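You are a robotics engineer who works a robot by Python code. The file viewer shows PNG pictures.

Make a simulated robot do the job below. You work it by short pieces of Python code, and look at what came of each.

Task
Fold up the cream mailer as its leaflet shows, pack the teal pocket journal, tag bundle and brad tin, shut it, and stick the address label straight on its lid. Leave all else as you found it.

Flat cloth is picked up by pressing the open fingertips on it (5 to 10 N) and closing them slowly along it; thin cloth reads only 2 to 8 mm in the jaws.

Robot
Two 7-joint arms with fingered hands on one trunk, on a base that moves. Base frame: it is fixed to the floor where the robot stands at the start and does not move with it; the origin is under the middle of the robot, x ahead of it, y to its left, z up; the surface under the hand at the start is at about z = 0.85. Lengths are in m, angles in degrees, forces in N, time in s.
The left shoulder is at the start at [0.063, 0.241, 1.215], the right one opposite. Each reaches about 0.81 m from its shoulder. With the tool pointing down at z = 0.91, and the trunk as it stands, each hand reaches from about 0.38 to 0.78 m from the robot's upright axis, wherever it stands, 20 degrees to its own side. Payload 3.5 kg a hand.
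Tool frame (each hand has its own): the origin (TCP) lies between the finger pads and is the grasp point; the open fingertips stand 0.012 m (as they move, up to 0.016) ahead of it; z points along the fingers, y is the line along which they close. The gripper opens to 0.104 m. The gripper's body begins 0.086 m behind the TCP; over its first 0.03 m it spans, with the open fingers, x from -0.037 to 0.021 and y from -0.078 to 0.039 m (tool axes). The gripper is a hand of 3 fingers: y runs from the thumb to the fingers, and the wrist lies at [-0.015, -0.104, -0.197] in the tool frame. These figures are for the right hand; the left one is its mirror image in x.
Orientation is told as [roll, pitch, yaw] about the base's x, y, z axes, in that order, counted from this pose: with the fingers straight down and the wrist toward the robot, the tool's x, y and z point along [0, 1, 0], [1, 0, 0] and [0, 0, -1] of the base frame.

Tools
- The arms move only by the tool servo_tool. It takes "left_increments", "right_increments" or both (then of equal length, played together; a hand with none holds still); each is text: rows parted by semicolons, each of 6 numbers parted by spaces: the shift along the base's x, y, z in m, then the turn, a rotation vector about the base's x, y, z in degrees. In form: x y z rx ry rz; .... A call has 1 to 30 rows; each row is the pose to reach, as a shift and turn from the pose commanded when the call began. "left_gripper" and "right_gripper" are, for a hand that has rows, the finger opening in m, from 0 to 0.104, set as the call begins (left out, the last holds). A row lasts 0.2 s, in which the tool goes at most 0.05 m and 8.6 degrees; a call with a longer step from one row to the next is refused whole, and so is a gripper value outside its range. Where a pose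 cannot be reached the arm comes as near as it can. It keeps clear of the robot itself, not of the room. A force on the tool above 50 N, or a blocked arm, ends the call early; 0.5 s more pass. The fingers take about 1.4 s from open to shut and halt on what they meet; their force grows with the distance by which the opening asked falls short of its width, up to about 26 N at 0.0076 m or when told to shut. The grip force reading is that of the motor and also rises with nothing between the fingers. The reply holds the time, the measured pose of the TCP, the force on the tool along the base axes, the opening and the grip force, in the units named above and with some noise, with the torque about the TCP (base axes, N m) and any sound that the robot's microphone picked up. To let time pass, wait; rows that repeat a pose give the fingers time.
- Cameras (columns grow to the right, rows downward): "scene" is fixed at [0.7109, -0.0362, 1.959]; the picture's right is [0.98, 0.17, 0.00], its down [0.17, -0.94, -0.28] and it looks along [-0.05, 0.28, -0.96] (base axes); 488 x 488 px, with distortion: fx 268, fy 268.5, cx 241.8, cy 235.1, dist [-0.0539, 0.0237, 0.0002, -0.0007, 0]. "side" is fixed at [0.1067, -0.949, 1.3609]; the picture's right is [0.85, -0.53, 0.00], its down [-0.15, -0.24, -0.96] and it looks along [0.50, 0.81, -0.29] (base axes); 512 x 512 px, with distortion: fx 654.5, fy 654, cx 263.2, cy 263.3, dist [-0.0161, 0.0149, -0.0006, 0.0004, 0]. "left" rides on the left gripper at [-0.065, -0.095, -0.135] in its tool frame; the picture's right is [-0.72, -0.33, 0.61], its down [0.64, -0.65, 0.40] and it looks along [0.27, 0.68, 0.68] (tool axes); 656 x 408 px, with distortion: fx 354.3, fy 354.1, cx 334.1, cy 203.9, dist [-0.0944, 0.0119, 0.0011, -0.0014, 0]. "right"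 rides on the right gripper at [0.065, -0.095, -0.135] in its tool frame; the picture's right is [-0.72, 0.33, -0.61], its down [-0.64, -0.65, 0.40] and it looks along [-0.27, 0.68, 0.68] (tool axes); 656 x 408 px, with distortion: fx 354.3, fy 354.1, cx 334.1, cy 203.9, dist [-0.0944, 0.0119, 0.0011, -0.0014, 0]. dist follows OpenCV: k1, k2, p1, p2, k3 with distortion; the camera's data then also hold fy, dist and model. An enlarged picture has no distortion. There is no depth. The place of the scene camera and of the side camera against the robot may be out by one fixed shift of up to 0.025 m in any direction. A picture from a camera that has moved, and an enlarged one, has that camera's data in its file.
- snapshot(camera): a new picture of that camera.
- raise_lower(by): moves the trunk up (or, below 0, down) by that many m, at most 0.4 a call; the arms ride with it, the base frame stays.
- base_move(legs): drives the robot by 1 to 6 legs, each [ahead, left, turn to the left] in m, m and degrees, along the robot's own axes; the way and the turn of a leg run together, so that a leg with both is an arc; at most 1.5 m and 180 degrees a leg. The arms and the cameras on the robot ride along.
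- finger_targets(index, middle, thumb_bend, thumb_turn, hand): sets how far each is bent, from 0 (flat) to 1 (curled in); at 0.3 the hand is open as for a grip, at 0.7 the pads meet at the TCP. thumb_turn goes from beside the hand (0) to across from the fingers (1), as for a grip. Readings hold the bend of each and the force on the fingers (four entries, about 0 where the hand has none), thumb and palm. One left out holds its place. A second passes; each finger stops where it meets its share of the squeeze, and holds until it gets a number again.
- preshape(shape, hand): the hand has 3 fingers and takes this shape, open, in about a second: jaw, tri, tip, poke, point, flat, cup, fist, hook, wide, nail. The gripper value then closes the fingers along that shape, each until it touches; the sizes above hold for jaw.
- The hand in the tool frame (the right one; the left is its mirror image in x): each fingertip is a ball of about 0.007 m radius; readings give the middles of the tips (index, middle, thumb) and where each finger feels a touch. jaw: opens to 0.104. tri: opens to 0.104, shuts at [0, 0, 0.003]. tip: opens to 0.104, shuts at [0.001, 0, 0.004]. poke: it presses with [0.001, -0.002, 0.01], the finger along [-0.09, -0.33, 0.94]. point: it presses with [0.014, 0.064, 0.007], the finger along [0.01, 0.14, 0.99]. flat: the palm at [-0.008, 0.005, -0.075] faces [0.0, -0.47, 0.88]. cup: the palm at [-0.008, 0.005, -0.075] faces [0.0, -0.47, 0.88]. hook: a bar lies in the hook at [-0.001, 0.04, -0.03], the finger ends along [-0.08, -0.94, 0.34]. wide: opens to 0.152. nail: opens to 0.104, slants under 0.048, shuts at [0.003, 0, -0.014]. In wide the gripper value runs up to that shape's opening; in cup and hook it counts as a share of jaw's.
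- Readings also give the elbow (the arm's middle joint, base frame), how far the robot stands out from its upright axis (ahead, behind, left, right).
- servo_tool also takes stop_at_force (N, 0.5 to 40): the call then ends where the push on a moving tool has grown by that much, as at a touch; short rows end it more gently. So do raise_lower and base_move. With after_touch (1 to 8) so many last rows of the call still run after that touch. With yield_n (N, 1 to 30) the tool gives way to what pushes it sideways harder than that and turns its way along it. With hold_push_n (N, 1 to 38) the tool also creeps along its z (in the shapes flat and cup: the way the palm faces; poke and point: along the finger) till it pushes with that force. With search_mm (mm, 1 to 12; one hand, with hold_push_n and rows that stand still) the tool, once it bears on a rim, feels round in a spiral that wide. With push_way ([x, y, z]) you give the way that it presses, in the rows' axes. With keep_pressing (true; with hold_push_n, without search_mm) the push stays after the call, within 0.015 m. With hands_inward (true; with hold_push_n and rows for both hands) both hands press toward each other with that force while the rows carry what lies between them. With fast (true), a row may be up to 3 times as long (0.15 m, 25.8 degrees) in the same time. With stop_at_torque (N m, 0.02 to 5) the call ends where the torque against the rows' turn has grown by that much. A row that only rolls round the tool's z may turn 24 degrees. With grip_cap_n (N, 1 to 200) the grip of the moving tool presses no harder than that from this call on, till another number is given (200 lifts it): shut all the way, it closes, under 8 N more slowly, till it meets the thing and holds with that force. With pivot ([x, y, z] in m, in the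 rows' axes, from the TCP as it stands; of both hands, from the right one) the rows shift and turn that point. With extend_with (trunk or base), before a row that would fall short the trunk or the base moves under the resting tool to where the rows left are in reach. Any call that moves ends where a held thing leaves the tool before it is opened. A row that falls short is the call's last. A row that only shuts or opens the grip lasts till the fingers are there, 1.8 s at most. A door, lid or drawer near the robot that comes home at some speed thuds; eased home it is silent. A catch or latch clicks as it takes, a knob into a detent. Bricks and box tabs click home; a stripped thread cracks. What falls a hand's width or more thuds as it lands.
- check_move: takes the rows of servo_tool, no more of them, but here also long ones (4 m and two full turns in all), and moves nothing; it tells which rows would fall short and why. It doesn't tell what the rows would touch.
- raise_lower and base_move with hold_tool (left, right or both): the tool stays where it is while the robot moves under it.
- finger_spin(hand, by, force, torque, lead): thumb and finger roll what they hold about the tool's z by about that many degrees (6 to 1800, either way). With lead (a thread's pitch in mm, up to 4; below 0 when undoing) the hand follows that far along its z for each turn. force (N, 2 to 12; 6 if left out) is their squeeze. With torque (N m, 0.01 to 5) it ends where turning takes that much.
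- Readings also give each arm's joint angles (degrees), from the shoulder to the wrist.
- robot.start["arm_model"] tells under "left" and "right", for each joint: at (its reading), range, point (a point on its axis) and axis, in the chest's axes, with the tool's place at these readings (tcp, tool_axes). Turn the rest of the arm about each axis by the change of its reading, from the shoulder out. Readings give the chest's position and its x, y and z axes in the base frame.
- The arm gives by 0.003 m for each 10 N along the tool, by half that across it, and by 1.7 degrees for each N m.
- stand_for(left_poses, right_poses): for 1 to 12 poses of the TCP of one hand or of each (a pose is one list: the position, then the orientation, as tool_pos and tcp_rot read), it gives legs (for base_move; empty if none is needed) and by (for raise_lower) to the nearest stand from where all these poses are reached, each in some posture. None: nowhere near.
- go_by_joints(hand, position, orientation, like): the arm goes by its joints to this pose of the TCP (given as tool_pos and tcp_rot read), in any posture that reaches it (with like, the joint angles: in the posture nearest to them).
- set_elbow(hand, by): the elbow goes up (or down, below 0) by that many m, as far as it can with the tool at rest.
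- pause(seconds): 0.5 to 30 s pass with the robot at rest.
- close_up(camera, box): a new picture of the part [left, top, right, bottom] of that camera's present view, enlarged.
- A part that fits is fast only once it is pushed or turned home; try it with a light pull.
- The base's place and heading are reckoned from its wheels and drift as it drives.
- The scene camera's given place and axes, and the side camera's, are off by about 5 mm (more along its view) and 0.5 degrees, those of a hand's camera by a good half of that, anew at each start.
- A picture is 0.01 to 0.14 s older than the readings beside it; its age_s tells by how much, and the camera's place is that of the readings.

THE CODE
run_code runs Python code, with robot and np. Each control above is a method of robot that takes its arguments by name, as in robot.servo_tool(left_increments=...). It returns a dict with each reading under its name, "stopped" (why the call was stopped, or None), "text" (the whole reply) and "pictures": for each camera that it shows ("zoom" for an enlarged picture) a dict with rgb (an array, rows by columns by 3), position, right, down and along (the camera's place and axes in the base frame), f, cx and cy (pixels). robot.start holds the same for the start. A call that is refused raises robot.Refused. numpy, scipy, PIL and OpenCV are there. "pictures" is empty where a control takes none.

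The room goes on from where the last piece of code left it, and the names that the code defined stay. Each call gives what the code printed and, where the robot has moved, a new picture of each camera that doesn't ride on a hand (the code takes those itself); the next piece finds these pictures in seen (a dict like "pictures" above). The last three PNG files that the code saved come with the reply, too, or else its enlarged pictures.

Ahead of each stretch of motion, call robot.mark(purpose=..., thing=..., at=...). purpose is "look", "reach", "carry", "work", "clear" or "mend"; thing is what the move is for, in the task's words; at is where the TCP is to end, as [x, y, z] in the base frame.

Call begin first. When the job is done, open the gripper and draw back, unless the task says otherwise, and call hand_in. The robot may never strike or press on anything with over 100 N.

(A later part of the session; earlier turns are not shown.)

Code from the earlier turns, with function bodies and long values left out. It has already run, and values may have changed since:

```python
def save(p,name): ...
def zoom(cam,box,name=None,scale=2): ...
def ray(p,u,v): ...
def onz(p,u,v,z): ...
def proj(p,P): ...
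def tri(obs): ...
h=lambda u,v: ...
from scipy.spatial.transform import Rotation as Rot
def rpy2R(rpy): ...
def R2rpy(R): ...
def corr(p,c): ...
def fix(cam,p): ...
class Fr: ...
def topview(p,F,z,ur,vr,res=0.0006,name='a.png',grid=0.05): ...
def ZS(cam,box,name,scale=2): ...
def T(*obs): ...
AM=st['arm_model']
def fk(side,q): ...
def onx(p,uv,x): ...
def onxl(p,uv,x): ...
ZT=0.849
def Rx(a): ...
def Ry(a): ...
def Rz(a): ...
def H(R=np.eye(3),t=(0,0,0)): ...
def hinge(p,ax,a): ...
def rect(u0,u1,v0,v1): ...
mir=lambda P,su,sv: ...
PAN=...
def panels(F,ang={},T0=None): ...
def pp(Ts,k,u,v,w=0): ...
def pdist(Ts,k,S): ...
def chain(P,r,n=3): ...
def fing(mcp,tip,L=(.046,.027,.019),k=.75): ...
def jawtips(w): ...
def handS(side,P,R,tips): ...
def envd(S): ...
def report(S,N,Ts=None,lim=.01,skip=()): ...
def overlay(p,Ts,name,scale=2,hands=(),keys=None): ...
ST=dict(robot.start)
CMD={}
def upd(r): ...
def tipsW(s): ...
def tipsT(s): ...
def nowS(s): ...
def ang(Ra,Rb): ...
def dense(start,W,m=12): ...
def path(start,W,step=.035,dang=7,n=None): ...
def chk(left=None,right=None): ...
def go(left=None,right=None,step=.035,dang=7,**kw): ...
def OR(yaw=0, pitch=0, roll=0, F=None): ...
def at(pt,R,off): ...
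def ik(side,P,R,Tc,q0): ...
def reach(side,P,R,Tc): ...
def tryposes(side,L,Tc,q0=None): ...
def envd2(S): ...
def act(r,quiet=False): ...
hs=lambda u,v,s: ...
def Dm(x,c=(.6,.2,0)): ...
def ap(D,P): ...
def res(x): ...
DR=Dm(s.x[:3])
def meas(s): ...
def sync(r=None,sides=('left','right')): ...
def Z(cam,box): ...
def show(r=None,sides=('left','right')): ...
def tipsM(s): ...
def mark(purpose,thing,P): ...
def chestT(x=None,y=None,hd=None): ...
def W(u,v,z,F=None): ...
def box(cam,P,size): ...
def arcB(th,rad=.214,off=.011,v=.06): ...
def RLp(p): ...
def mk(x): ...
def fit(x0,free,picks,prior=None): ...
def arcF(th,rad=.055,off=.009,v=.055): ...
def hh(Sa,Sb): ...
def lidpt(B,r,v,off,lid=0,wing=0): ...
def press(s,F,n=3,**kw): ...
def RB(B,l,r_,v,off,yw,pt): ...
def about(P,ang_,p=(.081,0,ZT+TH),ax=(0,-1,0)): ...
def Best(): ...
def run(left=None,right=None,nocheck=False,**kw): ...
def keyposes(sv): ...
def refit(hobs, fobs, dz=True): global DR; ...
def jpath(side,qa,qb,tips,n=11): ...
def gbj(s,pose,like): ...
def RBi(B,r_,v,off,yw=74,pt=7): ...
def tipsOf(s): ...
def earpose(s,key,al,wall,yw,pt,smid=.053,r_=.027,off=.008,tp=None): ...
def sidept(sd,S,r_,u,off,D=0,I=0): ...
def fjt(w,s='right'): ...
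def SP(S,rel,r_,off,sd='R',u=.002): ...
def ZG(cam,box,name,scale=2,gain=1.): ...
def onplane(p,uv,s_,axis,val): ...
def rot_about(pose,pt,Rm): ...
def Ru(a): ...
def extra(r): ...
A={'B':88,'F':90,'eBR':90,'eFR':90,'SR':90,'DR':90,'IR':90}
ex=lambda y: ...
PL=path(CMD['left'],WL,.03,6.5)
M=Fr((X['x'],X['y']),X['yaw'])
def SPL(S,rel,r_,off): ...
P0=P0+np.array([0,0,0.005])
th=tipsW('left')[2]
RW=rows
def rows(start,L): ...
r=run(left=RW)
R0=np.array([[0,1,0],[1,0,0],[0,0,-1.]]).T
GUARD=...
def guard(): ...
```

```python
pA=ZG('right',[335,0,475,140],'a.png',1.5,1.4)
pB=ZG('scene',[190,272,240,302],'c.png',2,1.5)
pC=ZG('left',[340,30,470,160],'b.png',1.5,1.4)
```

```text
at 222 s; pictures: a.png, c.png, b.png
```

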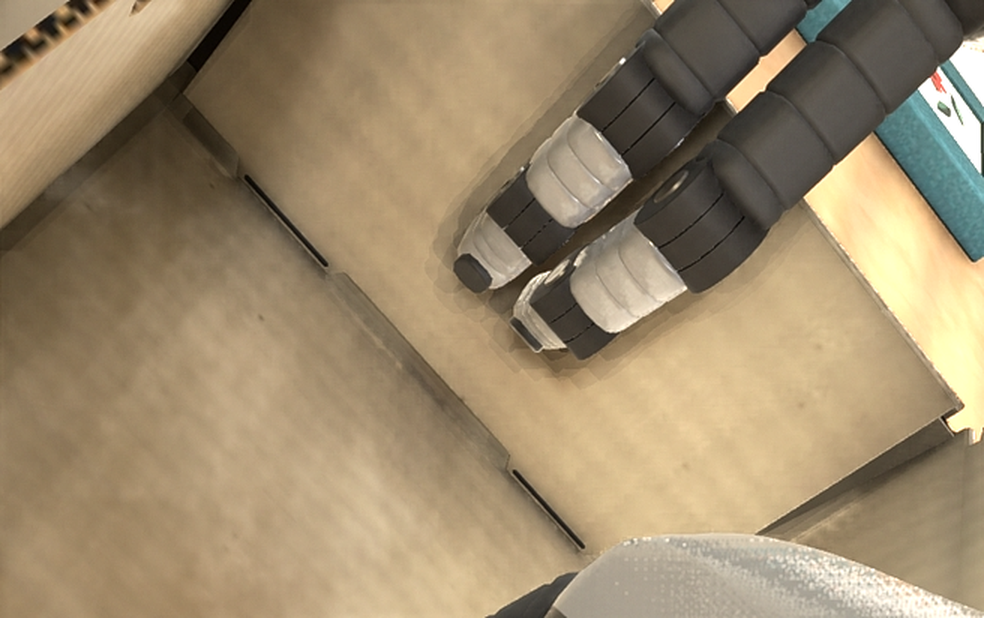

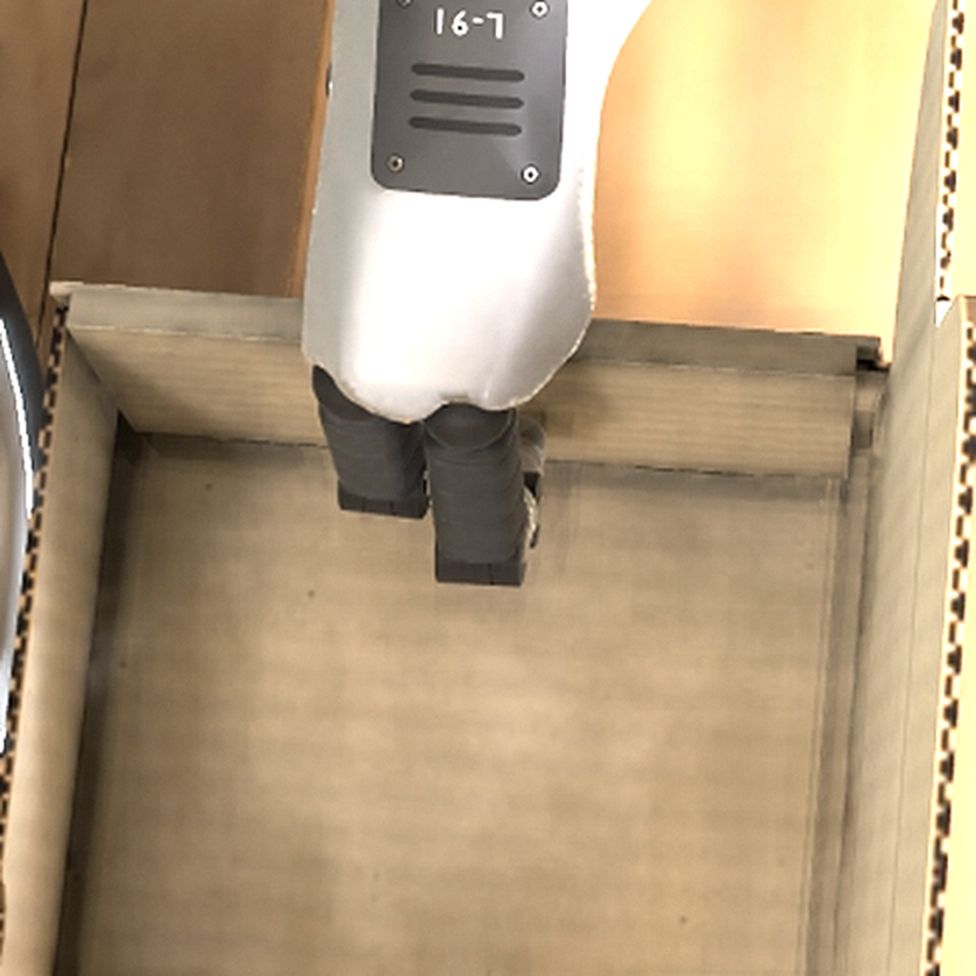

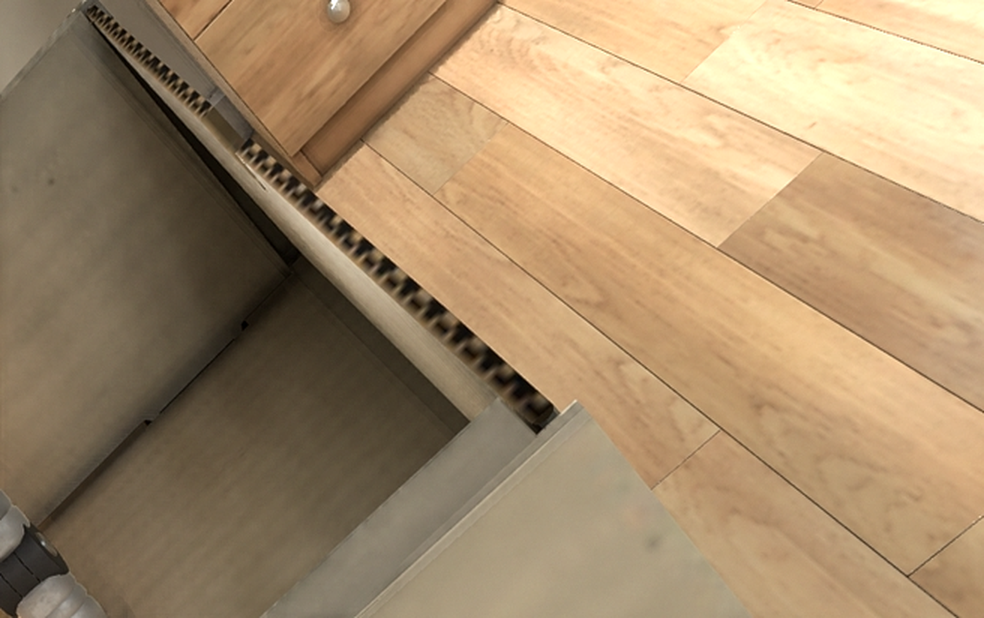

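```python
Pa,Ra=CMD['left']
tt=tipsW('left')[2]
RW=[]
for a,dv,dz in((2,.0015,.0005),(4,.003,.001),(6,.0045,.002),(6,.0045,.002),(6,.0045,.002)):
    Pq,Rq=rot_about((Pa,Ra),tt,Ru(-a)); RW.append((Pq+M.R[:,1]*dv+[0,0,dz],Rq))
r=run(left=RW)
print(extra(r)); print(tipsM('left'))
pA=ZG('right',[335,0,475,140],'a.png',1.5,1.4)
```

```text
t 222.8 stopped: None
   left_mean force [-0.7, 4.27, -0.2]
   left_touch [[-0.0056, 0.0055, 0.0002], [0.011, 0.0063, 0.0002], [-0.0007, -0.0044, 0.0018]]
   right_mean force [-0.86, -3.95, 18.22]
   right_still pressing with 18
   right_touch [None, [-0.008, 0.0626, 0.011], None]
  left uvz [  0.2 121.3  33.6] F [-2.2, 4.6, 0.3] w 0.0134 ff [12.3, 4.6, 0.2, 0.0, 20.9, 0.0] el [0.33 0.37 1.  ] err [ 0.   1.9 -3.2] 0.3
  right uvz [  14.6 -102.    17.4] F [-0.6, -3.4, 19.2] w 0.0987 ff [0.1, 18.5, 0.0, 0.1, 0.0, 0.0] el [ 0.43 -0.42  1.11] err [ 0.3 -2.   4.6] 0.6
[]
[[ -5.6 110.9  35.3]
 [ 11.1 111.   35. ]
 [ -1.4 128.2  30.1]]
at 223 s; pictures: scene, side, a.png
```

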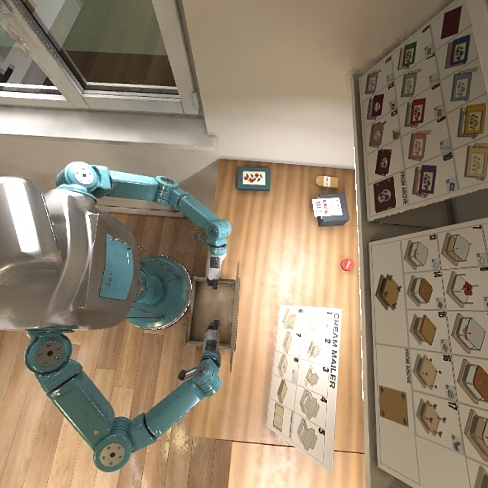

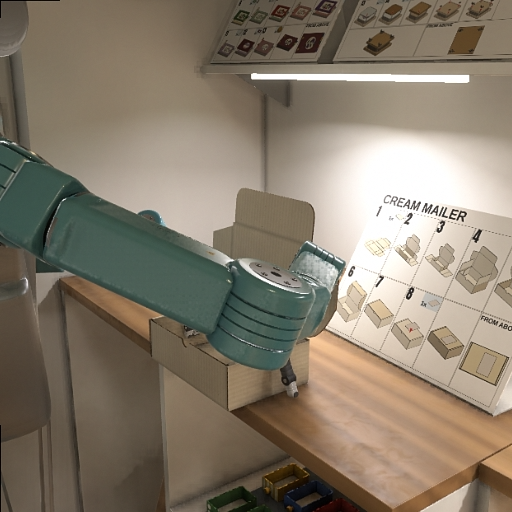

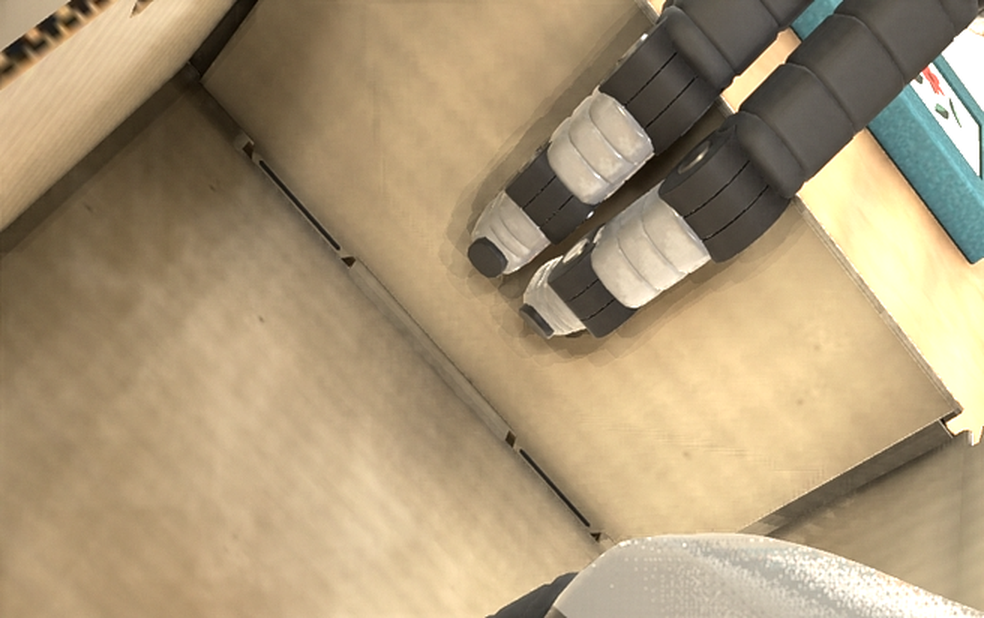

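```python
tgt=(W(0,.118,.031),OR(-90,-3))
r=go(left=[tgt],step=.004,dang=4)
print(extra(r)); print(tipsM('left'))
pA=ZG('right',[335,0,475,140],'a.png',1.5,1.4)
r=run(left=[CMD['left']]*1,lg=.035)
print(extra(r)); print(tipsM('left'))
pA=ZG('right',[335,0,475,140],'b.png',1.5,1.4)
```

```text
t 224.4 stopped: None
   left_touch [[-0.0053, 0.0038, 0.0029], [0.0114, 0.0035, 0.0023], [-0.001, -0.0047, 0.0007]]
   right_still pressing with 18
   right_touch [None, [-0.008, 0.062, 0.0104], None]
  left uvz [  0.4 119.1  34.1] F [-1.5, 4.0, 4.0] w 0.0106 ff [13.4, 5.0, 0.1, 0.0, 21.5, 0.0] el [0.37 0.35 1.03] err [0.3 1.1 3.1] 0.5
  right uvz [  14.4 -102.2   17.5] F [-0.4, -4.1, 18.7] w 0.0987 ff [0.0, 18.7, 0.0, 0.0, 0.0, 0.0] el [ 0.43 -0.42  1.11] err [ 0.1 -2.2  4.7] 0.6
[]
[[ -5.5 110.8  31.3]
 [ 11.3 110.2  32.6]
 [ -0.4 129.4  32.6]]
t 226.7 stopped: None
   left_mean force [-0.29, 0.48, 0.83]
   right_mean force [-0.93, -4.01, 18.81]
   right_still pressing with 18
   right_touch [None, [-0.0082, 0.0622, 0.0104], None]
   heard click, click, click, click
  left uvz [  0.4 119.4  34.2] F [0.2, -0.3, 0.0] w 0.0358 ff [0.0, 0.0, 0.0, 0.0, 0.0, 0.0] el [0.37 0.35 1.03] err [0.2 1.4 3.2] 0.5
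  right uvz [  14.5 -102.2   17.5] F [-1.0, -4.0, 19.5] w 0.0987 ff [0.0, 18.9, 0.0, 0.0, 0.1, 0.0] el [ 0.43 -0.42  1.11] err [ 0.2 -2.2  4.7] 0.6
['heard: click, click, click, click']
[[ -5.8  95.2  28.7]
 [ 11.5  95.9  28.5]
 [  0.  144.4  33.9]]
at 227 s; pictures: scene, side, a.png, b.png
```

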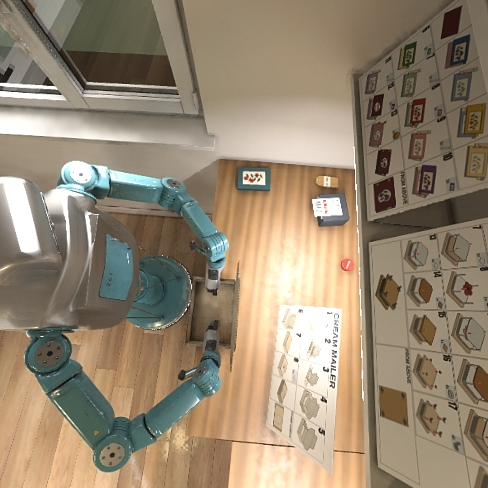

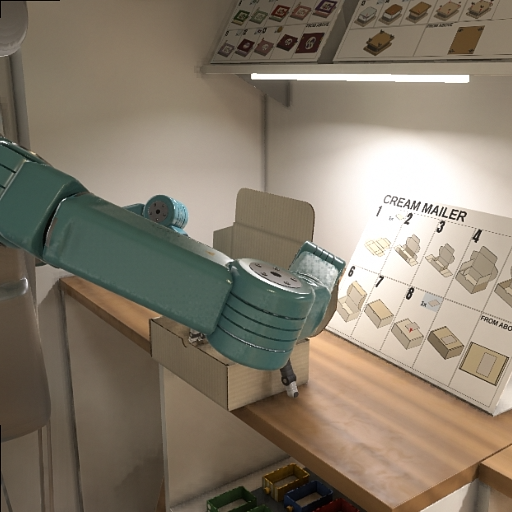

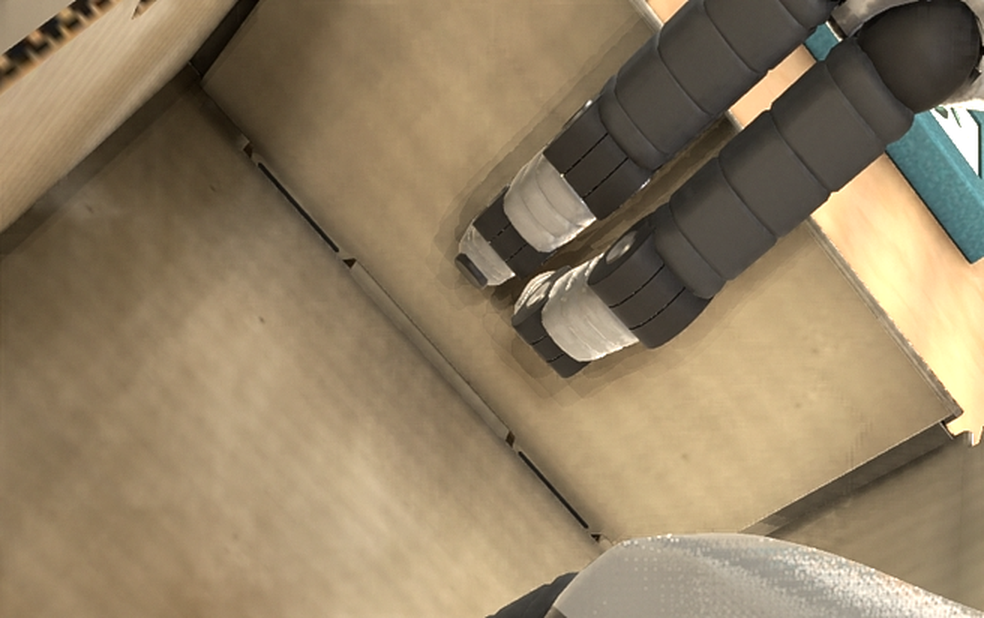

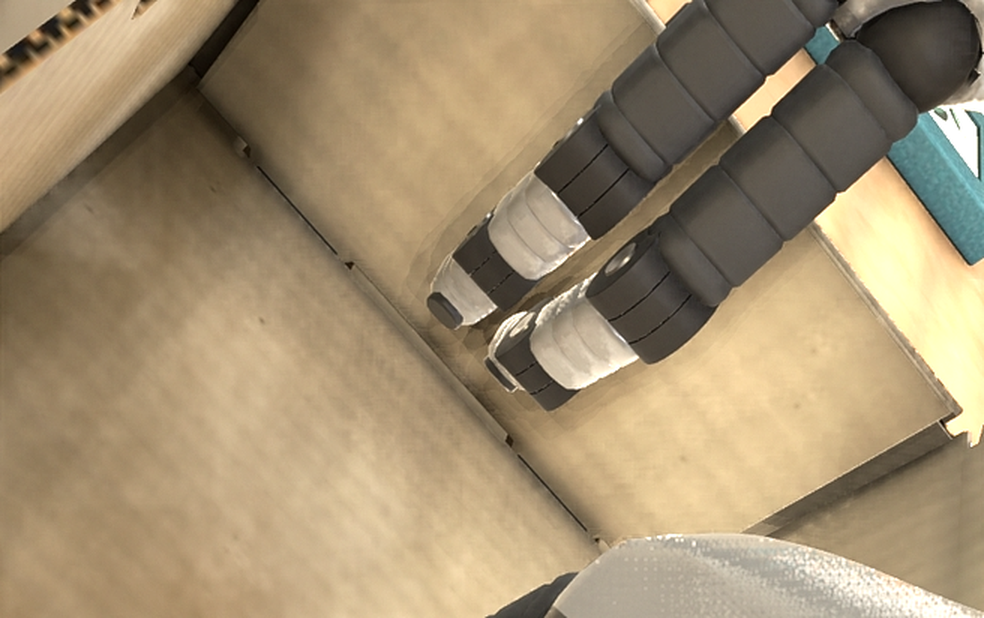

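```python
A.update(SL=90,DL=90,IL=90)
print({k:ST[k] for k in ST if 'left' not in k and 'right' not in k and k!='text'})
print(np.round(DR,4))
print(AM['left']['range'],AM['right']['range'])
print(ST['left_arm_joints'] if 'left_arm_joints' in ST else [k for k in ST])
for k in('wL','tuck','lid','B','F'): print(k,PAN[k])
F0=Fr((0,0),0)
def toR(pose):
    P_,R_=pose;Di=np.linalg.inv(DR)
    return [float(a) for a in np.r_[ap(Di,P_),R2rpy(Di[:3,:3]@R_)]]
cands={'journal':(np.array([.655,.556,.862]),OR(98,0,0,F0)),
'tags':(np.array([.985,.599,.861]),OR(94,0,0,F0)),
'tags_lean':(np.array([.985,.599,.861]),Ry(-25)@OR(94,0,0,F0)),
'tin':(np.array([1.097,.238,.862]),OR(0,0,0,F0)),
'label':(np.array([.928,.435,.925]),OR(13,60,0,F0))}
for k,p_ in cands.items():
    print(k,robot.stand_for(left_poses=[toR(p_)]))
print('tinR',robot.stand_for(right_poses=[toR((np.array([1.097,.238,.862]),OR(25,0,0,F0)))]))
print('all',robot.stand_for(left_poses=[toR(cands[k]) for k in('journal','tags','tin','label')]))
```

```text
]],

       [[174, 162, 143],
        [174, 162, 143],
        [174, 162, 143],
        ...,
        [ 72,  66,  55],
        [ 71,  66,  55],
        [ 70,  66,  54]],

       [[174, 164, 145],
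        [173, 162, 143],
        [174, 163, 143],
        ...,
        [ 71,  64,  54],
        [ 71,  66,  55],
        [ 70,  66,  55]],

       ...,

       [[ 60,  45,  31],
        [ 59,  45,  30],
        [ 61,  48,  33],
        ...,
        [ 19,  30,  28],
        [ 18,  29,  27],
        [ 19,  29,  27]],

       [[ 60,  45,  30],
        [ 60,  46,  31],
        [ 60,  46,  32],
        ...,
        [ 20,  31,  30],
        [ 19,  30,  28],
        [ 20,  29,  27]],

       [[ 59,  45,  31],
        [ 59,  45,  30],
        [ 61,  46,  32],
        ...,
        [ 19,  30,  29],
        [ 19,  30,  28],
        [ 19,  29,  27]]], shape=(408, 656, 3), dtype=uint8)}, 'left': {'position': array([0.2338, 0.3968, 1.2127]), 'right': array([-0.3251, -0.7196, -0.6136]), 'down': array([-0.6524,  0.6404, -0.4054]), 'along': array([ 0.6846,  0.2685, -0.6776]), 'f': 354.3, 'cx': 334.1, 'cy': 203.9, 'fy': 354.1, 'dist': array([-0.0944,  0.0119,  0.0011, -0.0014,  0.    ]), 'model': 'radial', 'age_s': 0.022, 'rgb': array([[[120, 110,  92],
        [119, 109,  92],
        [120, 110,  93],
        ...,
        [ 53,  39,   9],
        [ 38,  25,   0],
        [ 39,  25,   1]],

       [[123, 113,  95],
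        [123, 113,  94],
        [122, 112,  94],
        ...,
        [ 51,  38,   9],
        [ 41,  30,   4],
        [ 43,  31,   7]],

       [[126, 116,  98],
        [125, 115,  97],
        [124, 113,  96],
        ...,
        [ 44,  32,   4],
        [ 37,  27,   3],
        [ 33,  23,   1]],

       ...,

       [[ 53,  81,  79],
        [ 51,  78,  76],
        [ 45,  69,  66],
        ...,
        [ 75,  61,  44],
        [ 73,  60,  43],
        [ 74,  60,  43]],

       [[ 52,  82,  79],
        [ 52,  81,  78],
        [ 50,  76,  73],
        ...,
        [ 73,  59,  42],
        [ 71,  58,  41],
        [ 73,  60,  43]],

       [[ 54,  84,  81],
        [ 52,  81,  79],
        [ 52,  79,  78],
        ...,
        [ 72,  59,  42],
        [ 72,  59,  43],
        [ 72,  60,  43]]], shape=(408, 656, 3), dtype=uint8)}, 'side': {'position': array([ 0.1067, -0.949 ,  1.3609]), 'right': array([ 0.8502, -0.5264,  0.    ]), 'down': array([-0.1514, -0.2445, -0.9578]), 'along': array([ 0.5042,  0.8143, -0.2876]), 'f': 654.5, 'cx': 263.2, 'cy': 263.3, 'fy': 654.0, 'dist': array([-0.0161,  0.0149, -0.0006,  0.0004,  0.    ]), 'model': 'radial', 'age_s': 0.095, 'rgb': array([[[  0,   0,   0],
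        [  4,   1,   0],
        [  4,   1,   0],
        ...,
        [124, 112,  93],
        [125, 112,  94],
        [125, 111,  95]],

       [[  5,   2,   0],
        [ 74,  70,  64],
        [ 72,  68,  61],
        ...,
        [124, 112,  93],
        [126, 113,  95],
        [126, 112,  96]],

       [[  4,   0,   0],
        [ 71,  66,  58],
        [ 69,  64,  54],
        ...,
        [125, 113,  95],
        [125, 112,  94],
        [127, 113,  97]],

       ...,

       [[ 10,   5,   0],
        [108, 100,  89],
        [104,  93,  80],
        ...,
        [121,  96,  69],
        [122,  97,  71],
        [119,  95,  68]],

       [[ 12,   6,   0],
        [109, 100,  89],
        [105,  94,  81],
        ...,
        [122,  97,  71],
        [121,  96,  70],
        [121,  96,  70]],

       [[ 11,   5,   0],
        [109,  99,  90],
        [106,  95,  82],
        ...,
        [122,  96,  71],
        [122,  96,  71],
        [123,  97,  71]]], shape=(512, 512, 3), dtype=uint8)}}, 'arm_model': {'left': {'at': [-13.3, 57.88, 59.36, 131.06, 76.04, -99.51, 12.36], 'range': [[-66.0, 170.0], [-23.0, 147.0], [-147.0, 147.0], [2.0, 144.0], [-164.0, 164.0], [-115.0, 115.0], [-172.0, 172.0]], 'point': [[0.02, 0.1735, 0.0], [0.02, 0.2405, 0.0], [0.0089, 0.3172, -0.0468], [0.0022, 0.5091, -0.1391], [0.0638, 0.5173, -0.069], [0.1737, 0.4773, 0.0798], [0.2118, 0.4772, 0.0401]], 'axis': [[0.0, -1.0, 0.0], [0.9732, 0.0, -0.23], [0.1223, -0.8469, 0.5175], [0.7381, -0.271, -0.6179], [-0.5807, 0.2113, -0.7863], [-0.1554, -0.9767, -0.1477], [-0.6922, 0.001, 0.7217]], 'slides': [False, False, False, False, False, False, False], 'tcp': [0.3008, 0.462, -0.1037], 'tool_axes': [[0.001, 1.0, -0.0004], [0.9929, -0.0009, 0.1185], [0.1185, -0.0006, -0.9929]]}, 'right': {'at': [97.98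, 10.08, -79.83, 92.8, 54.92, -94.07, 78.22], 'range': [[-66.0, 170.0], [-23.0, 147.0], [-147.0, 147.0], [2.0, 144.0], [-164.0, 164.0], [-115.0, 115.0], [-172.0, 172.0]], 'point': [[0.02, -0.1735, 0.0], [0.02, -0.2405, 0.0], [0.1082, -0.2564, 0.0124], [0.3183, -0.2655, 0.0469], [0.3552, -0.1821, 0.0682], [0.3738, 0.0027, 0.1046], [0.4119, 0.0027, 0.0649]], 'axis': [[0.0, -1.0, 0.0], [0.1389, 0.0, -0.9903], [0.975, -0.175, 0.1367], [-0.1673, -0.1738, 0.9705], [0.0982, 0.9765, 0.1918], [0.7067, -0.2042, 0.6774], [0.6919, -0.0005, -0.7219]], 'slides': [False, False, False, False, False, False, False], 'tcp': [0.5008, 0.0177, -0.079], 'tool_axes': [[0.0003, 1.0, -0.0004], [0.993, -0.0003, 0.1181], [0.1181, -0.0004, -0.993]]}}, 'heard': 'click, click, click, click'}
[[ 1.     -0.0066  0.      0.0025]
 [ 0.0066  1.      0.      0.0016]
 [ 0.      0.      1.     -0.0015]
 [ 0.      0.      0.      1.    ]]
[[-66.0, 170.0], [-23.0, 147.0], [-147.0, 147.0], [2.0, 144.0], [-164.0, 164.0], [-115.0, 115.0], [-172.0, 172.0]] [[-66.0, 170.0], [-23.0, 147.0], [-147.0, 147.0], [2.0, 144.0], [-164.0, 164.0], [-115.0, 115.0], [-172.0, 172.0]]
['stopped', 'text', 't', 'left_tool_pos', 'left_tcp_rot', 'left_wrist_force', 'left_ft_torque', 'left_width', 'left_grasp_force', 'left_shape', 'left_bend', 'left_finger forces', 'left_fingertips', 'left_joint angles', 'left_elbow', 'right_tool_pos', 'right_tcp_rot', 'right_wrist_force', 'right_ft_torque', 'right_width', 'right_grasp_force', 'right_shape', 'right_bend', 'right_finger forces', 'right_fingertips', 'right_joint angles', 'right_elbow', 'trunk travel left (down, up)', 'robot x, y, heading', 'stands out', 'chest position', 'chest axes', 'pictures', 'arm_model', 'left_mean force', 'right_mean force', 'right_still pressing with', 'right_touch',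 "left joints allow a turn about the tool's z of", 'heard']
wL ('lid', (0, 0.11, 0.0015), (1, 0, 0), [(0.156, 0.11), (0.3, 0.11), (0.278, 0.174), (0.219, 0.174), (0.186, 0.157), (0.166, 0.137)])
tuck ('lid', (0.308, 0, 0.0015), (0, -1, 0), [(0.308, -0.106), (0.352, -0.106), (0.368, -0.1), (0.3755, -0.084), (0.3755, 0.084), (0.368, 0.1), (0.352, 0.106), (0.308, 0.106)])
lid ('B', (0.154, 0, 0.0015), (0, -1, 0), [(0.154, -0.11), (0.308, -0.11), (0.308, 0.11), (0.154, 0.11)])
B ('base', (0.081, 0, 0.0015), (0, -1, 0), [(0.081, -0.118), (0.154, -0.118), (0.154, 0.118), (0.081, 0.118)])
F ('base', (-0.081, 0, 0.0015), (0, 1, 0), [(-0.152, -0.1175), (-0.081, -0.1175), (-0.081, 0.1175), (-0.152, 0.1175)])
journal {'stopped': None, 'text': 'legs: [[0.075, 0.0, 0.0]]\nby: -0.1', 'legs': [[0.075, 0.0, 0.0]], 'by': -0.1, 'pictures': {}}
tags {'stopped': None, 'text': 'legs: [[0.225, 0.225, 0.0], [0.0, 0.0, -60.0]]\nby: -0.1', 'legs': [[0.225, 0.225, 0.0], [0.0, 0.0, -60.0]], 'by': -0.1, 'pictures': {}}
tags_lean {'stopped': None, 'text': 'legs: [[0.15, 0.15, 0.0], [0.0, 0.0, -30.0]]\nby: -0.2', 'legs': [[0.15, 0.15, 0.0], [0.0, 0.0, -30.0]], 'by': -0.2, 'pictures': {}}
tin {'stopped': None, 'text': 'legs: [[0.225, 0.225, 0.0], [0.0, 0.0, -60.0]]\nby: -0.1', 'legs': [[0.225, 0.225, 0.0], [0.0, 0.0, -60.0]], 'by': -0.1, 'pictures': {}}
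label {'stopped': None, 'text': 'legs: []\nby: -0.3', 'legs': [], 'by': -0.3, 'pictures': {}}
tinR {'stopped': None, 'text': 'legs: [[0.3, 0.3, 0.0], [0.0, 0.0, 30.0]]\nby: 0.0', 'legs': [[0.3, 0.3, 0.0], [0.0, 0.0, 30.0]], 'by': 0.0, 'pictures': {}}
all {'stopped': None, 'text': 'legs: [[0.15, 0.15, 0.0], [0.0, 0.0, -60.0]]\nby: -0.2', 'legs': [[0.15, 0.15, 0.0], [0.0, 0.0, -60.0]], 'by': -0.2, 'pictures': {}}
at 227 s; pictures: scene, side
```

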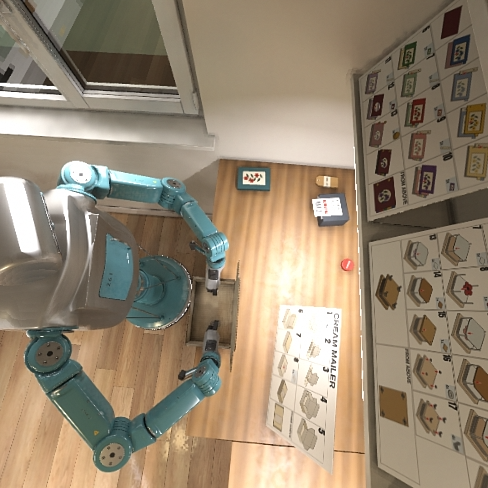

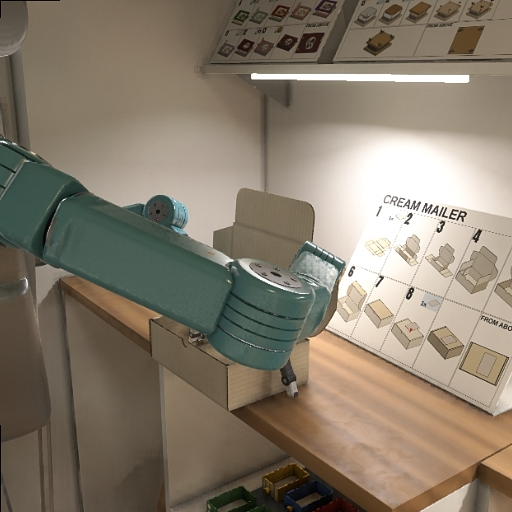

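```python
for k in ['trunk travel left (down, up)', 'robot x, y, heading', 'stands out', 'chest position', 'chest axes','left_joint angles','right_joint angles']: print(k,ST[k])
print(robot.start['text'][:3000])
Z('side',[0,0,512,512]);Z('scene',[0,130,260,390])
```

```text
trunk travel left (down, up) [-0.311, 0.443]
robot x, y, heading [0.1288, 0.0128, 10.8]
stands out [0.523, 0.24, 0.353, 0.554]
chest position [0.1693, 0.0239, 1.2169]
chest axes [[0.9756, 0.1855, -0.1171], [-0.1868, 0.9824, -0.0001], [0.115, 0.022, 0.9931]]
left_joint angles [55.8, 12.2, -55.8, 85.9, 68.4, -78.7, -38.9]
right_joint angles [57.4, 57.6, -64.0, 98.0, 95.8, -63.3, -56.0]
t: 0.0
left_tool_pos: [0.3291, 0.4616, 1.0782]
left_tcp_rot: [-0.1, 0.0, -0.1]
left_wrist_force: [-0.4, -0.7, 0.8]
left_ft_torque: [0.0, 0.01, 0.01]
left_width: 0.1035
left_grasp_force: 0.1
left_shape: jaw
left_bend: [0.3, 0.3, 0.3, 0.97]
left_finger forces: [0.0, 0.0, 0.1, 0.0, 0.0, 0.1]
left_fingertips: [[-0.0056, 0.0569, 0.0032], [0.0114, 0.0591, 0.0034], [-0.0002, -0.0585, 0.0017]]
left_joint angles: [-13.3, 57.9, 59.4, 131.1, 76.0, -99.5, 12.4]
left_elbow: [0.026, 0.5105, 1.0775]
right_tool_pos: [0.5295, 0.0181, 1.0788]
right_tcp_rot: [0.0, 0.0, 0.0]
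right_wrist_force: [0.1, 0.6, -0.7]
right_ft_torque: [-0.01, 0.01, 0.01]
right_width: 0.1038
right_grasp_force: 0.0
right_shape: jaw
right_bend: [0.3, 0.3, 0.3, 0.97]
right_finger forces: [0.0, 0.1, 0.0, 0.0, 0.0, 0.0]
right_fingertips: [[0.0068, 0.0577, 0.003], [-0.0108, 0.059, 0.0042], [-0.0001, -0.0587, 0.0022]]
right_joint angles: [98.0, 10.1, -79.8, 92.8, 54.9, -94.1, 78.2]
right_elbow: [0.3659, -0.2655, 1.2256]
trunk travel left (down, up): [-0.311, 0.443]
robot x, y, heading: [-0.0019, 0.0011, -0.1]
stands out: [0.607, 0.24, 0.574, 0.324]
chest position: [0.0435, 0.0006, 1.2176]
chest axes: [[0.9929, 0.0, -0.1186], [0.0, 1.0, 0.0], [0.1186, 0.0, 0.9929]]
at 227 s; pictures: 361_zoom.png, 362_zoom.png
```

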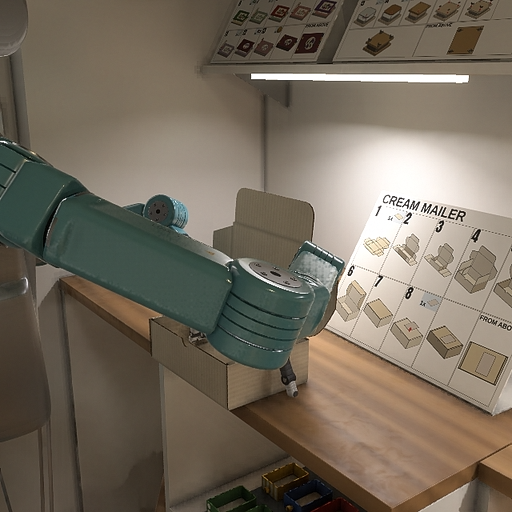

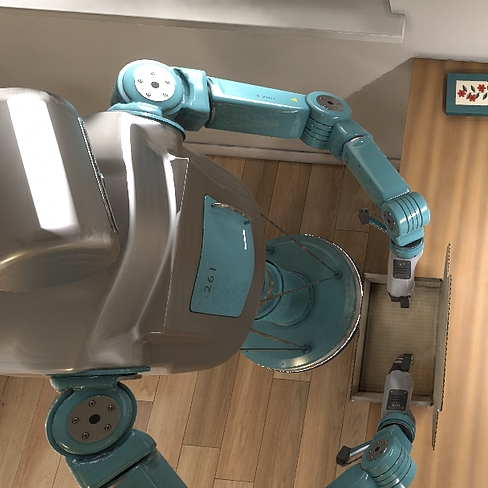

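```python
Tc=chestT(); Fb=Fr(ap(DR,[ST['robot x, y, heading'][0],ST['robot x, y, heading'][1],0])[:2],ST['robot x, y, heading'][2]+.38)
for zt in (1.02,.92,.86,.7,.55):
    out=[]
    for xx in np.arange(.62,1.0,.02):
        Pq=Fb.w([xx,.24,zt]);s_=robot.stand_for(left_poses=[toR((Pq,OR(0,0,0,Fb)))])
        if s_['legs']: break
        out.append((round(float(xx),2),s_['by']))
    print(zt,out)
```

```text
1.02 [(0.62, 0.0), (0.64, -0.1)]
0.92 [(0.62, 0.0), (0.64, -0.1), (0.66, -0.1)]
0.86 [(0.62, -0.1), (0.64, -0.1), (0.66, -0.1)]
0.7 [(0.62, -0.2), (0.64, -0.2), (0.66, -0.2), (0.68, -0.2), (0.7, -0.3), (0.72, -0.3), (0.74, -0.3)]
0.55 [(0.62, -0.2), (0.64, -0.3), (0.66, -0.3), (0.68, -0.3), (0.7, -0.3), (0.72, -0.3)]
at 227 s; pictures: scene, side
```

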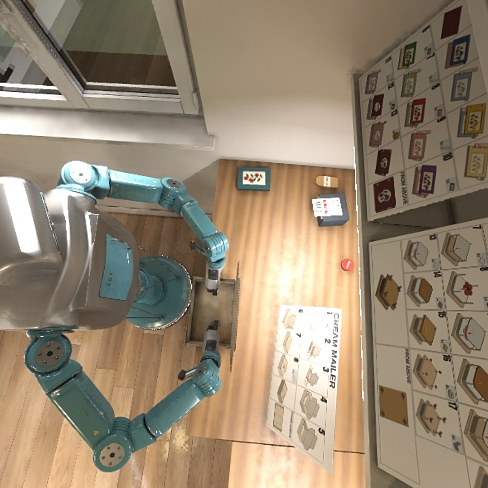

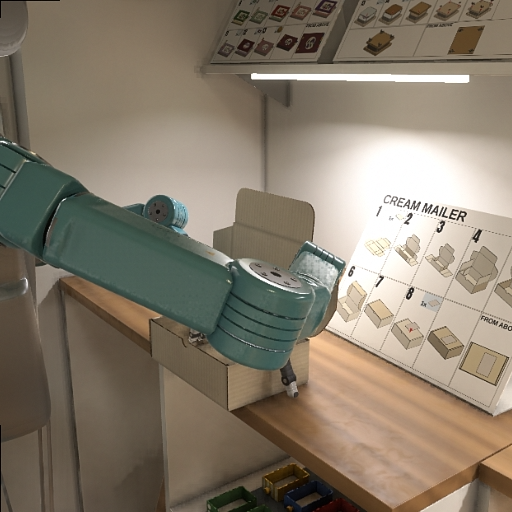

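```python
print(A)
Ts=panels(M,A)
pS=Z('scene',[180,240,260,370]); overlay(pS,Ts,'a.png',2,keys=['lid','tuck','wL','wR','F','SL','SR'])
pD=Z('side',[130,170,380,420]); overlay(pD,Ts,'b.png',2,keys=['lid','tuck','wL','wR','F','SL','SR'])
for q in[(.154,.11,0),(.154,.11,.003),(.219,.11,0),(.219,.174,0),(.308,.11,0),(.3755,0,0)]:
    print(q,np.round((M.l(pp(Ts,'lid',*q))-[0,0,ZT])*1000,1))
```

```text
{'B': 87, 'F': 92, 'eBR': 90, 'eFR': 90, 'SR': 90, 'DR': 90, 'IR': 90, 'eBL': 88, 'eFL': 93, 'SL': 90, 'DL': 90, 'IL': 90}
(0.154, 0.11, 0) [ 86.3 110.   75.8]
(0.154, 0.11, 0.003) [ 83.3 110.   76. ]
(0.219, 0.11, 0) [ 89.7 110.  140.7]
(0.219, 0.174, 0) [ 89.7 174.  140.7]
(0.308, 0.11, 0) [ 94.4 110.  229.6]
(0.3755, 0, 0) [ 97.9   0.  297. ]
at 227 s; pictures: a.png, b.png
```

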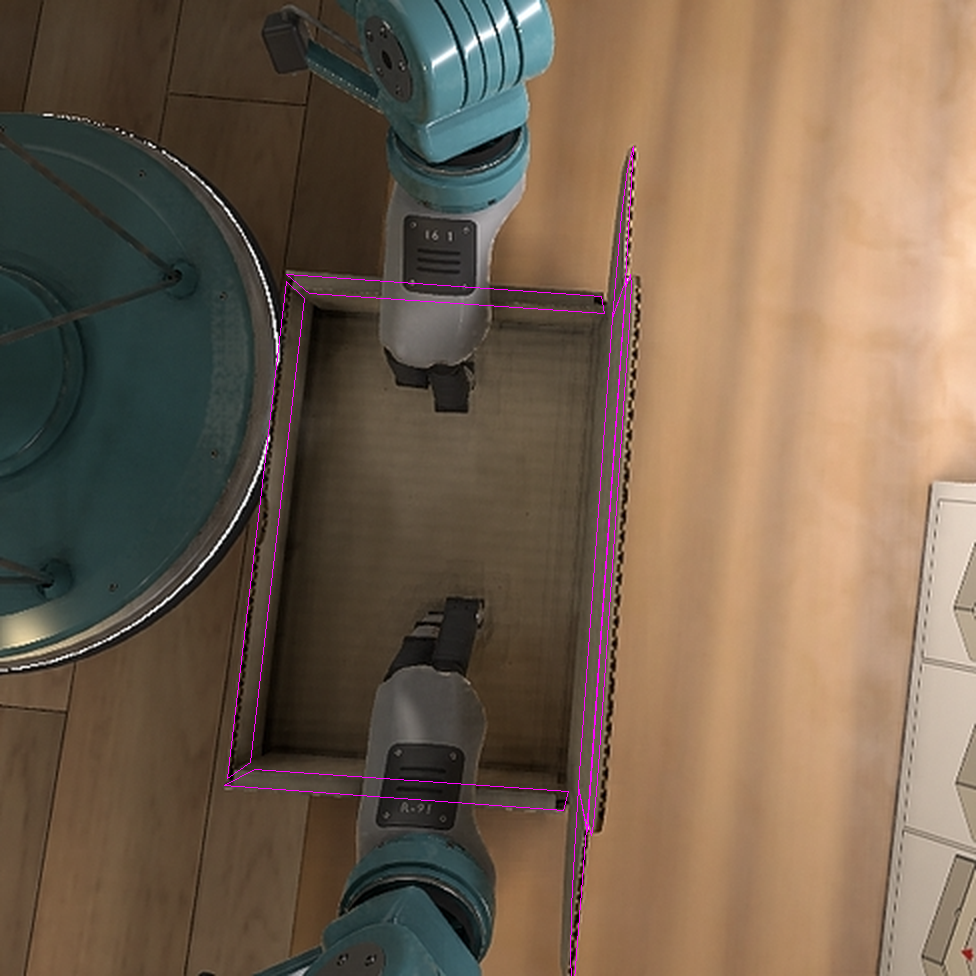

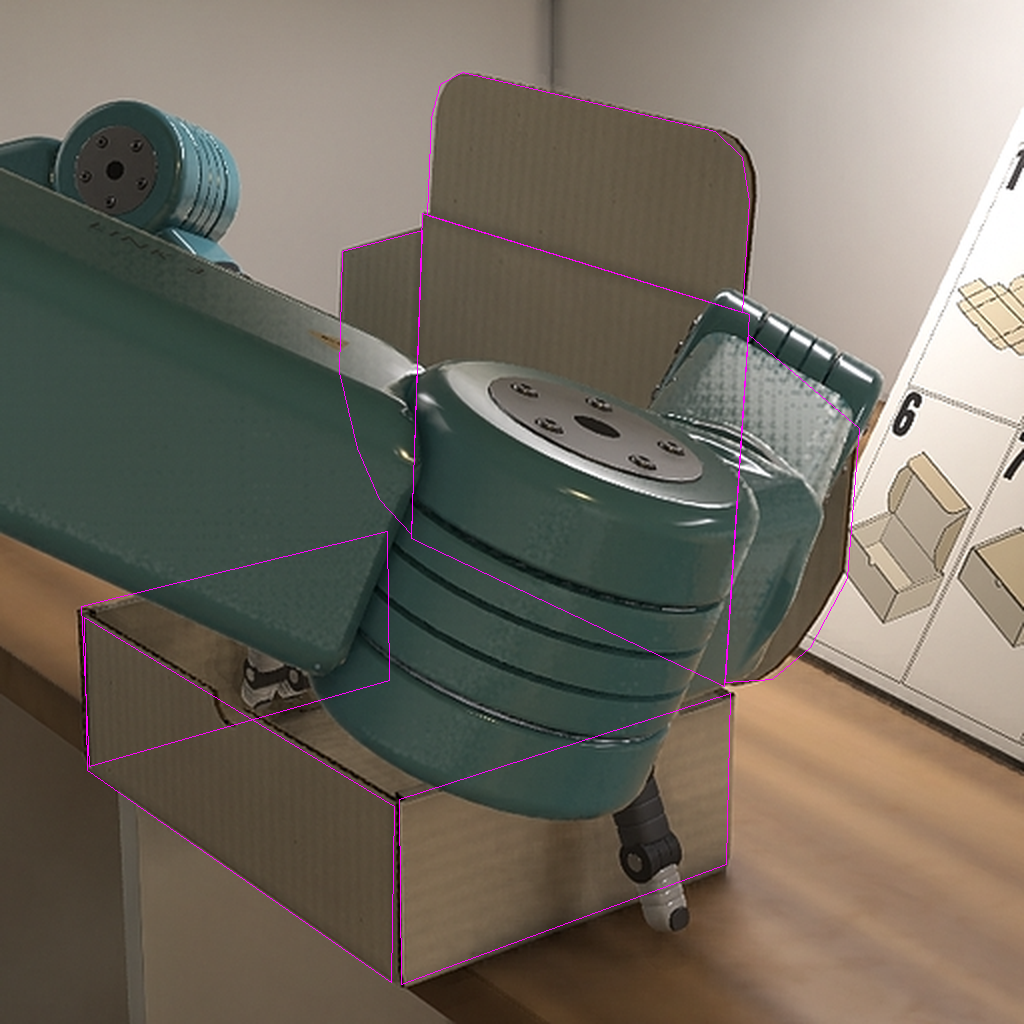

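```python
def wingpose(side,th_,s_,d_,yaw_,tilt_,w_,gap=0.,A_=None,F=None):
    sg=1 if side=='left' else -1;k='wL' if sg>0 else 'wR'
    Ts_=panels(F or M,dict(A_ or A,**{k:th_}))
    c=pp(Ts_,k,.154+s_,sg*(.11+d_),-.007-gap)
    R_=OR(sg*yaw_,0,-sg*(90-tilt_),F)
    t_=jawtips(w_)[:2].mean(0)*[-sg,1,1]
    return at(c,R_,t_)
WW=.04
plan=[(0,.058,.048,-5),(20,.058,.048,-3),(45,.06,.048,3),(70,.064,.048,12),(90,.068,.047,20),(115,.072,.047,31),(140,.074,.047,42)]
Tc=chestT();q=ST['left_joint angles'];SRn=nowS('right')[0]
for th_,s_,d_,y_ in plan:
    ps=wingpose('left',th_,s_,d_,y_,22,WW);S,N=handS('left',*ps,jawtips(WW))
    q,e,el=ik('left',*ps,Tc,q)
    print(th_,np.round((M.l(ps[0])-[0,0,ZT])*1000),report(S,N,panels(M,dict(A,wL=th_)),.015),'hh',hh(S,SRn),reach('left',*ps,Tc),np.round(q),round(e,4),el.round(2))
p0=wingpose('left',0,.058,.048,-5,22,WW,gap=.012)
WP=[(W(0,.119,.075),OR(-90,0)),(W(.005,.135,.118),OR(-78,10,-8)),(W(.03,.19,.14),OR(-45,22,-35)),(p0[0]+M.R@[-.002,.04,.008],OR(-12,5,-62)),p0]
PL=path(CMD['left'],WP,.035,8)
q=ST['left_joint angles']
for ps in PL:
    S,N=handS('left',*ps,jawtips(WW));q,e,el=ik('left',*ps,Tc,q)
    print(np.round((M.l(ps[0])-[0,0,ZT])*1000),report(S,N,panels(M,A),.012),np.round(q),round(e,4),el.round(2))
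print(chk(left=PL))
```

```text
Traceback (most recent call last):
  File "code106", line 14, in <module>
    print(th_,np.round((M.l(ps[0])-[0,0,ZT])*1000),report(S,N,panels(M,dict(A,wL=th_)),.015),'hh',hh(S,SRn),reach('left',*ps,Tc),np.round(q),round(e,4),el.round(2))
                                                                                                  ~~^^^^^^^
  File "code33", line 9, in hh
    d=np.linalg.norm(Sa[0][:,None,:3]-Sb[0][None,:,:3],axis=2)-Sa[0][:,None,3]-Sb[0][None,:,3];i,j=np.unravel_index(d.argmin(),d.shape);return round(d.min()*1000),str(Sa[1][i]),str(Sb[1][j])
                     ~~~~~^^^^^^^^^^^
IndexError: too many indices for array: array is 1-dimensional, but 2 were indexed
at 227 s; pictures: none, as the robot has not moved
```

```python
q=ST['left_joint angles'];SRn=nowS('right')
for th_,s_,d_,y_ in plan:
    ps=wingpose('left',th_,s_,d_,y_,22,WW);S,N=handS('left',*ps,jawtips(WW))
    q,e,el=ik('left',*ps,Tc,q)
    print(th_,np.round((M.l(ps[0])-[0,0,ZT])*1000),report(S,N,panels(M,dict(A,wL=th_)),.015),'hh',hh((S,N),SRn),reach('left',*ps,Tc),np.round(q),round(e,4),el.round(2))
p0=wingpose('left',0,.058,.048,-5,22,WW,gap=.012)
WP=[(W(0,.119,.075),OR(-90,0)),(W(.005,.135,.118),OR(-78,10,-8)),(W(.03,.19,.14),OR(-45,22,-35)),(p0[0]+M.R@[-.002,.04,.008],OR(-12,5,-62)),p0]
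PL=path(CMD['left'],WP,.035,8)
q=ST['left_joint angles']
for ps in PL:
    S,N=handS('left',*ps,jawtips(WW));q,e,el=ik('left',*ps,Tc,q)
    print(np.round((M.l(ps[0])-[0,0,ZT])*1000),report(S,N,panels(M,A),.012),np.round(q),round(e,4),el.round(2))
print(chk(left=PL))
```

```text
0 [ 70. 163. 137.] {'wL': ('index', -2)} hh (201, 'thumb', 'middle') (0.426, array([0.533, 0.317, 1.046])) [ 32.  19. -25.  98.  71. -51.  36.] 0.0 [0.27 0.38 0.96]
20 [ 53. 162. 138.] {'wL': ('index', -3)} hh (199, 'thumb', 'middle') (0.403, array([0.51 , 0.311, 1.047])) [ 29.  21. -24. 104.  66. -50.  41.] 0.0 [0.25 0.38 0.96]
45 [ 33. 151. 141.] {'wL': ('index', -4)} hh (188, 'thumb', 'middle') (0.367, array([0.473, 0.285, 1.05 ])) [ 22.  19. -24. 114.  51. -49.  54.] 0.0 [0.23 0.37 0.94]
70 [ 19. 132. 146.] {'wL': ('index', -4)} hh (171, 'thumb', 'middle') (0.333, array([0.436, 0.241, 1.055])) [ 15.  11. -25. 122.  30. -52.  65.] 0.0002 [0.2  0.33 0.92]
90 [ 15. 112. 150.] {'wL': ('index', -5)} hh (154, 'thumb', 'middle') (0.319, array([0.415, 0.198, 1.059])) [ 10.   2. -27. 125.  11. -55.  70.] 0.0 [0.19 0.27 0.91]
115 [ 18.  86. 154.] {'wL': ('index', -5)} hh (130, 'thumb', 'palm') (0.324, array([0.401, 0.137, 1.063])) [  4. -11. -32. 124. -12. -54.  75.] 0.0 [0.17 0.2  0.92]
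140 [ 30.  64. 156.] {'wL': ('index', -4)} hh (105, 'thumb', 'palm') (0.353, array([0.402, 0.076, 1.064])) [  0. -21. -37. 117. -37. -51.  87.] 0.0002 [0.16 0.14 0.94]
[ -0. 119.  65.] {'IL': ('index', 11)} [ 58.  13. -54.  89.  71. -81. -37.] 0.0 [0.37 0.36 1.04]
[  1. 122.  93.] {'IL': ('middle', 12)} [ 58.  14. -50.  91.  74. -81. -33.] 0.0 [0.37 0.37 1.04]
[  4. 131. 113.] {} [ 56.  16. -46.  93.  77. -80. -29.] 0.0 [0.36 0.38 1.04]
[  7. 140. 122.] {} [ 54.  18. -42.  94.  79. -78. -26.] 0.0 [0.35 0.39 1.03]
[ 11. 152. 128.] {} [ 51.  20. -38.  94.  82. -76. -23.] 0.0 [0.34 0.4  1.02]
[ 16. 166. 133.] {} [ 48.  22. -34.  94.  84. -74. -21.] 0.0 [0.33 0.4  1.02]
[ 22. 179. 137.] {} [ 46.  24. -31.  94.  87. -72. -18.] 0.0 [0.32 0.41 1.01]
[ 28. 188. 139.] {'wL': ('middle', 8)} [ 43.  24. -28.  94.  88. -69. -16.] 0.0 [0.3  0.41 1.  ]
[ 35. 193. 141.] {'wL': ('middle', 7)} [ 41.  25. -26.  94.  89. -67. -11.] 0.0 [0.3  0.41 1.  ]
[ 44. 197. 142.] {'wL': ('middle', 6)} [ 40.  24. -25.  93.  88. -65.  -5.] 0.0 [0.3  0.41 0.99]
[ 56. 200. 143.] {'wL': ('index', 6)} [ 40.  24. -24.  92.  87. -63.   1.] 0.0 [0.29 0.41 0.99]
[ 67. 202. 144.] {'wL': ('index', 6)} [ 39.  24. -24.  91.  86. -61.   8.] 0.0 [0.29 0.41 0.99]
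[ 76. 203. 144.] {'wL': ('index', 11)} [ 38.  23. -23.  91.  84. -58.  16.] 0.0 [0.29 0.41 0.99]
[ 82. 196. 143.] {'wL': ('index', 12)} [ 37.  22. -23.  92.  80. -55.  24.] 0.0 [0.29 0.4  0.98]
[ 82. 163. 137.] {'wL': ('index', 10)} [ 34.  19. -26.  94.  72. -50.  35.] 0.0 [0.28 0.38 0.97]
every row is in reach
left fingertips at the last pose, as now bent (base frame): [[0.674, 0.121, 0.991], [0.674, 0.128, 0.975], [0.624, 0.125, 0.986]]
at 227 s; pictures: scene, side
```

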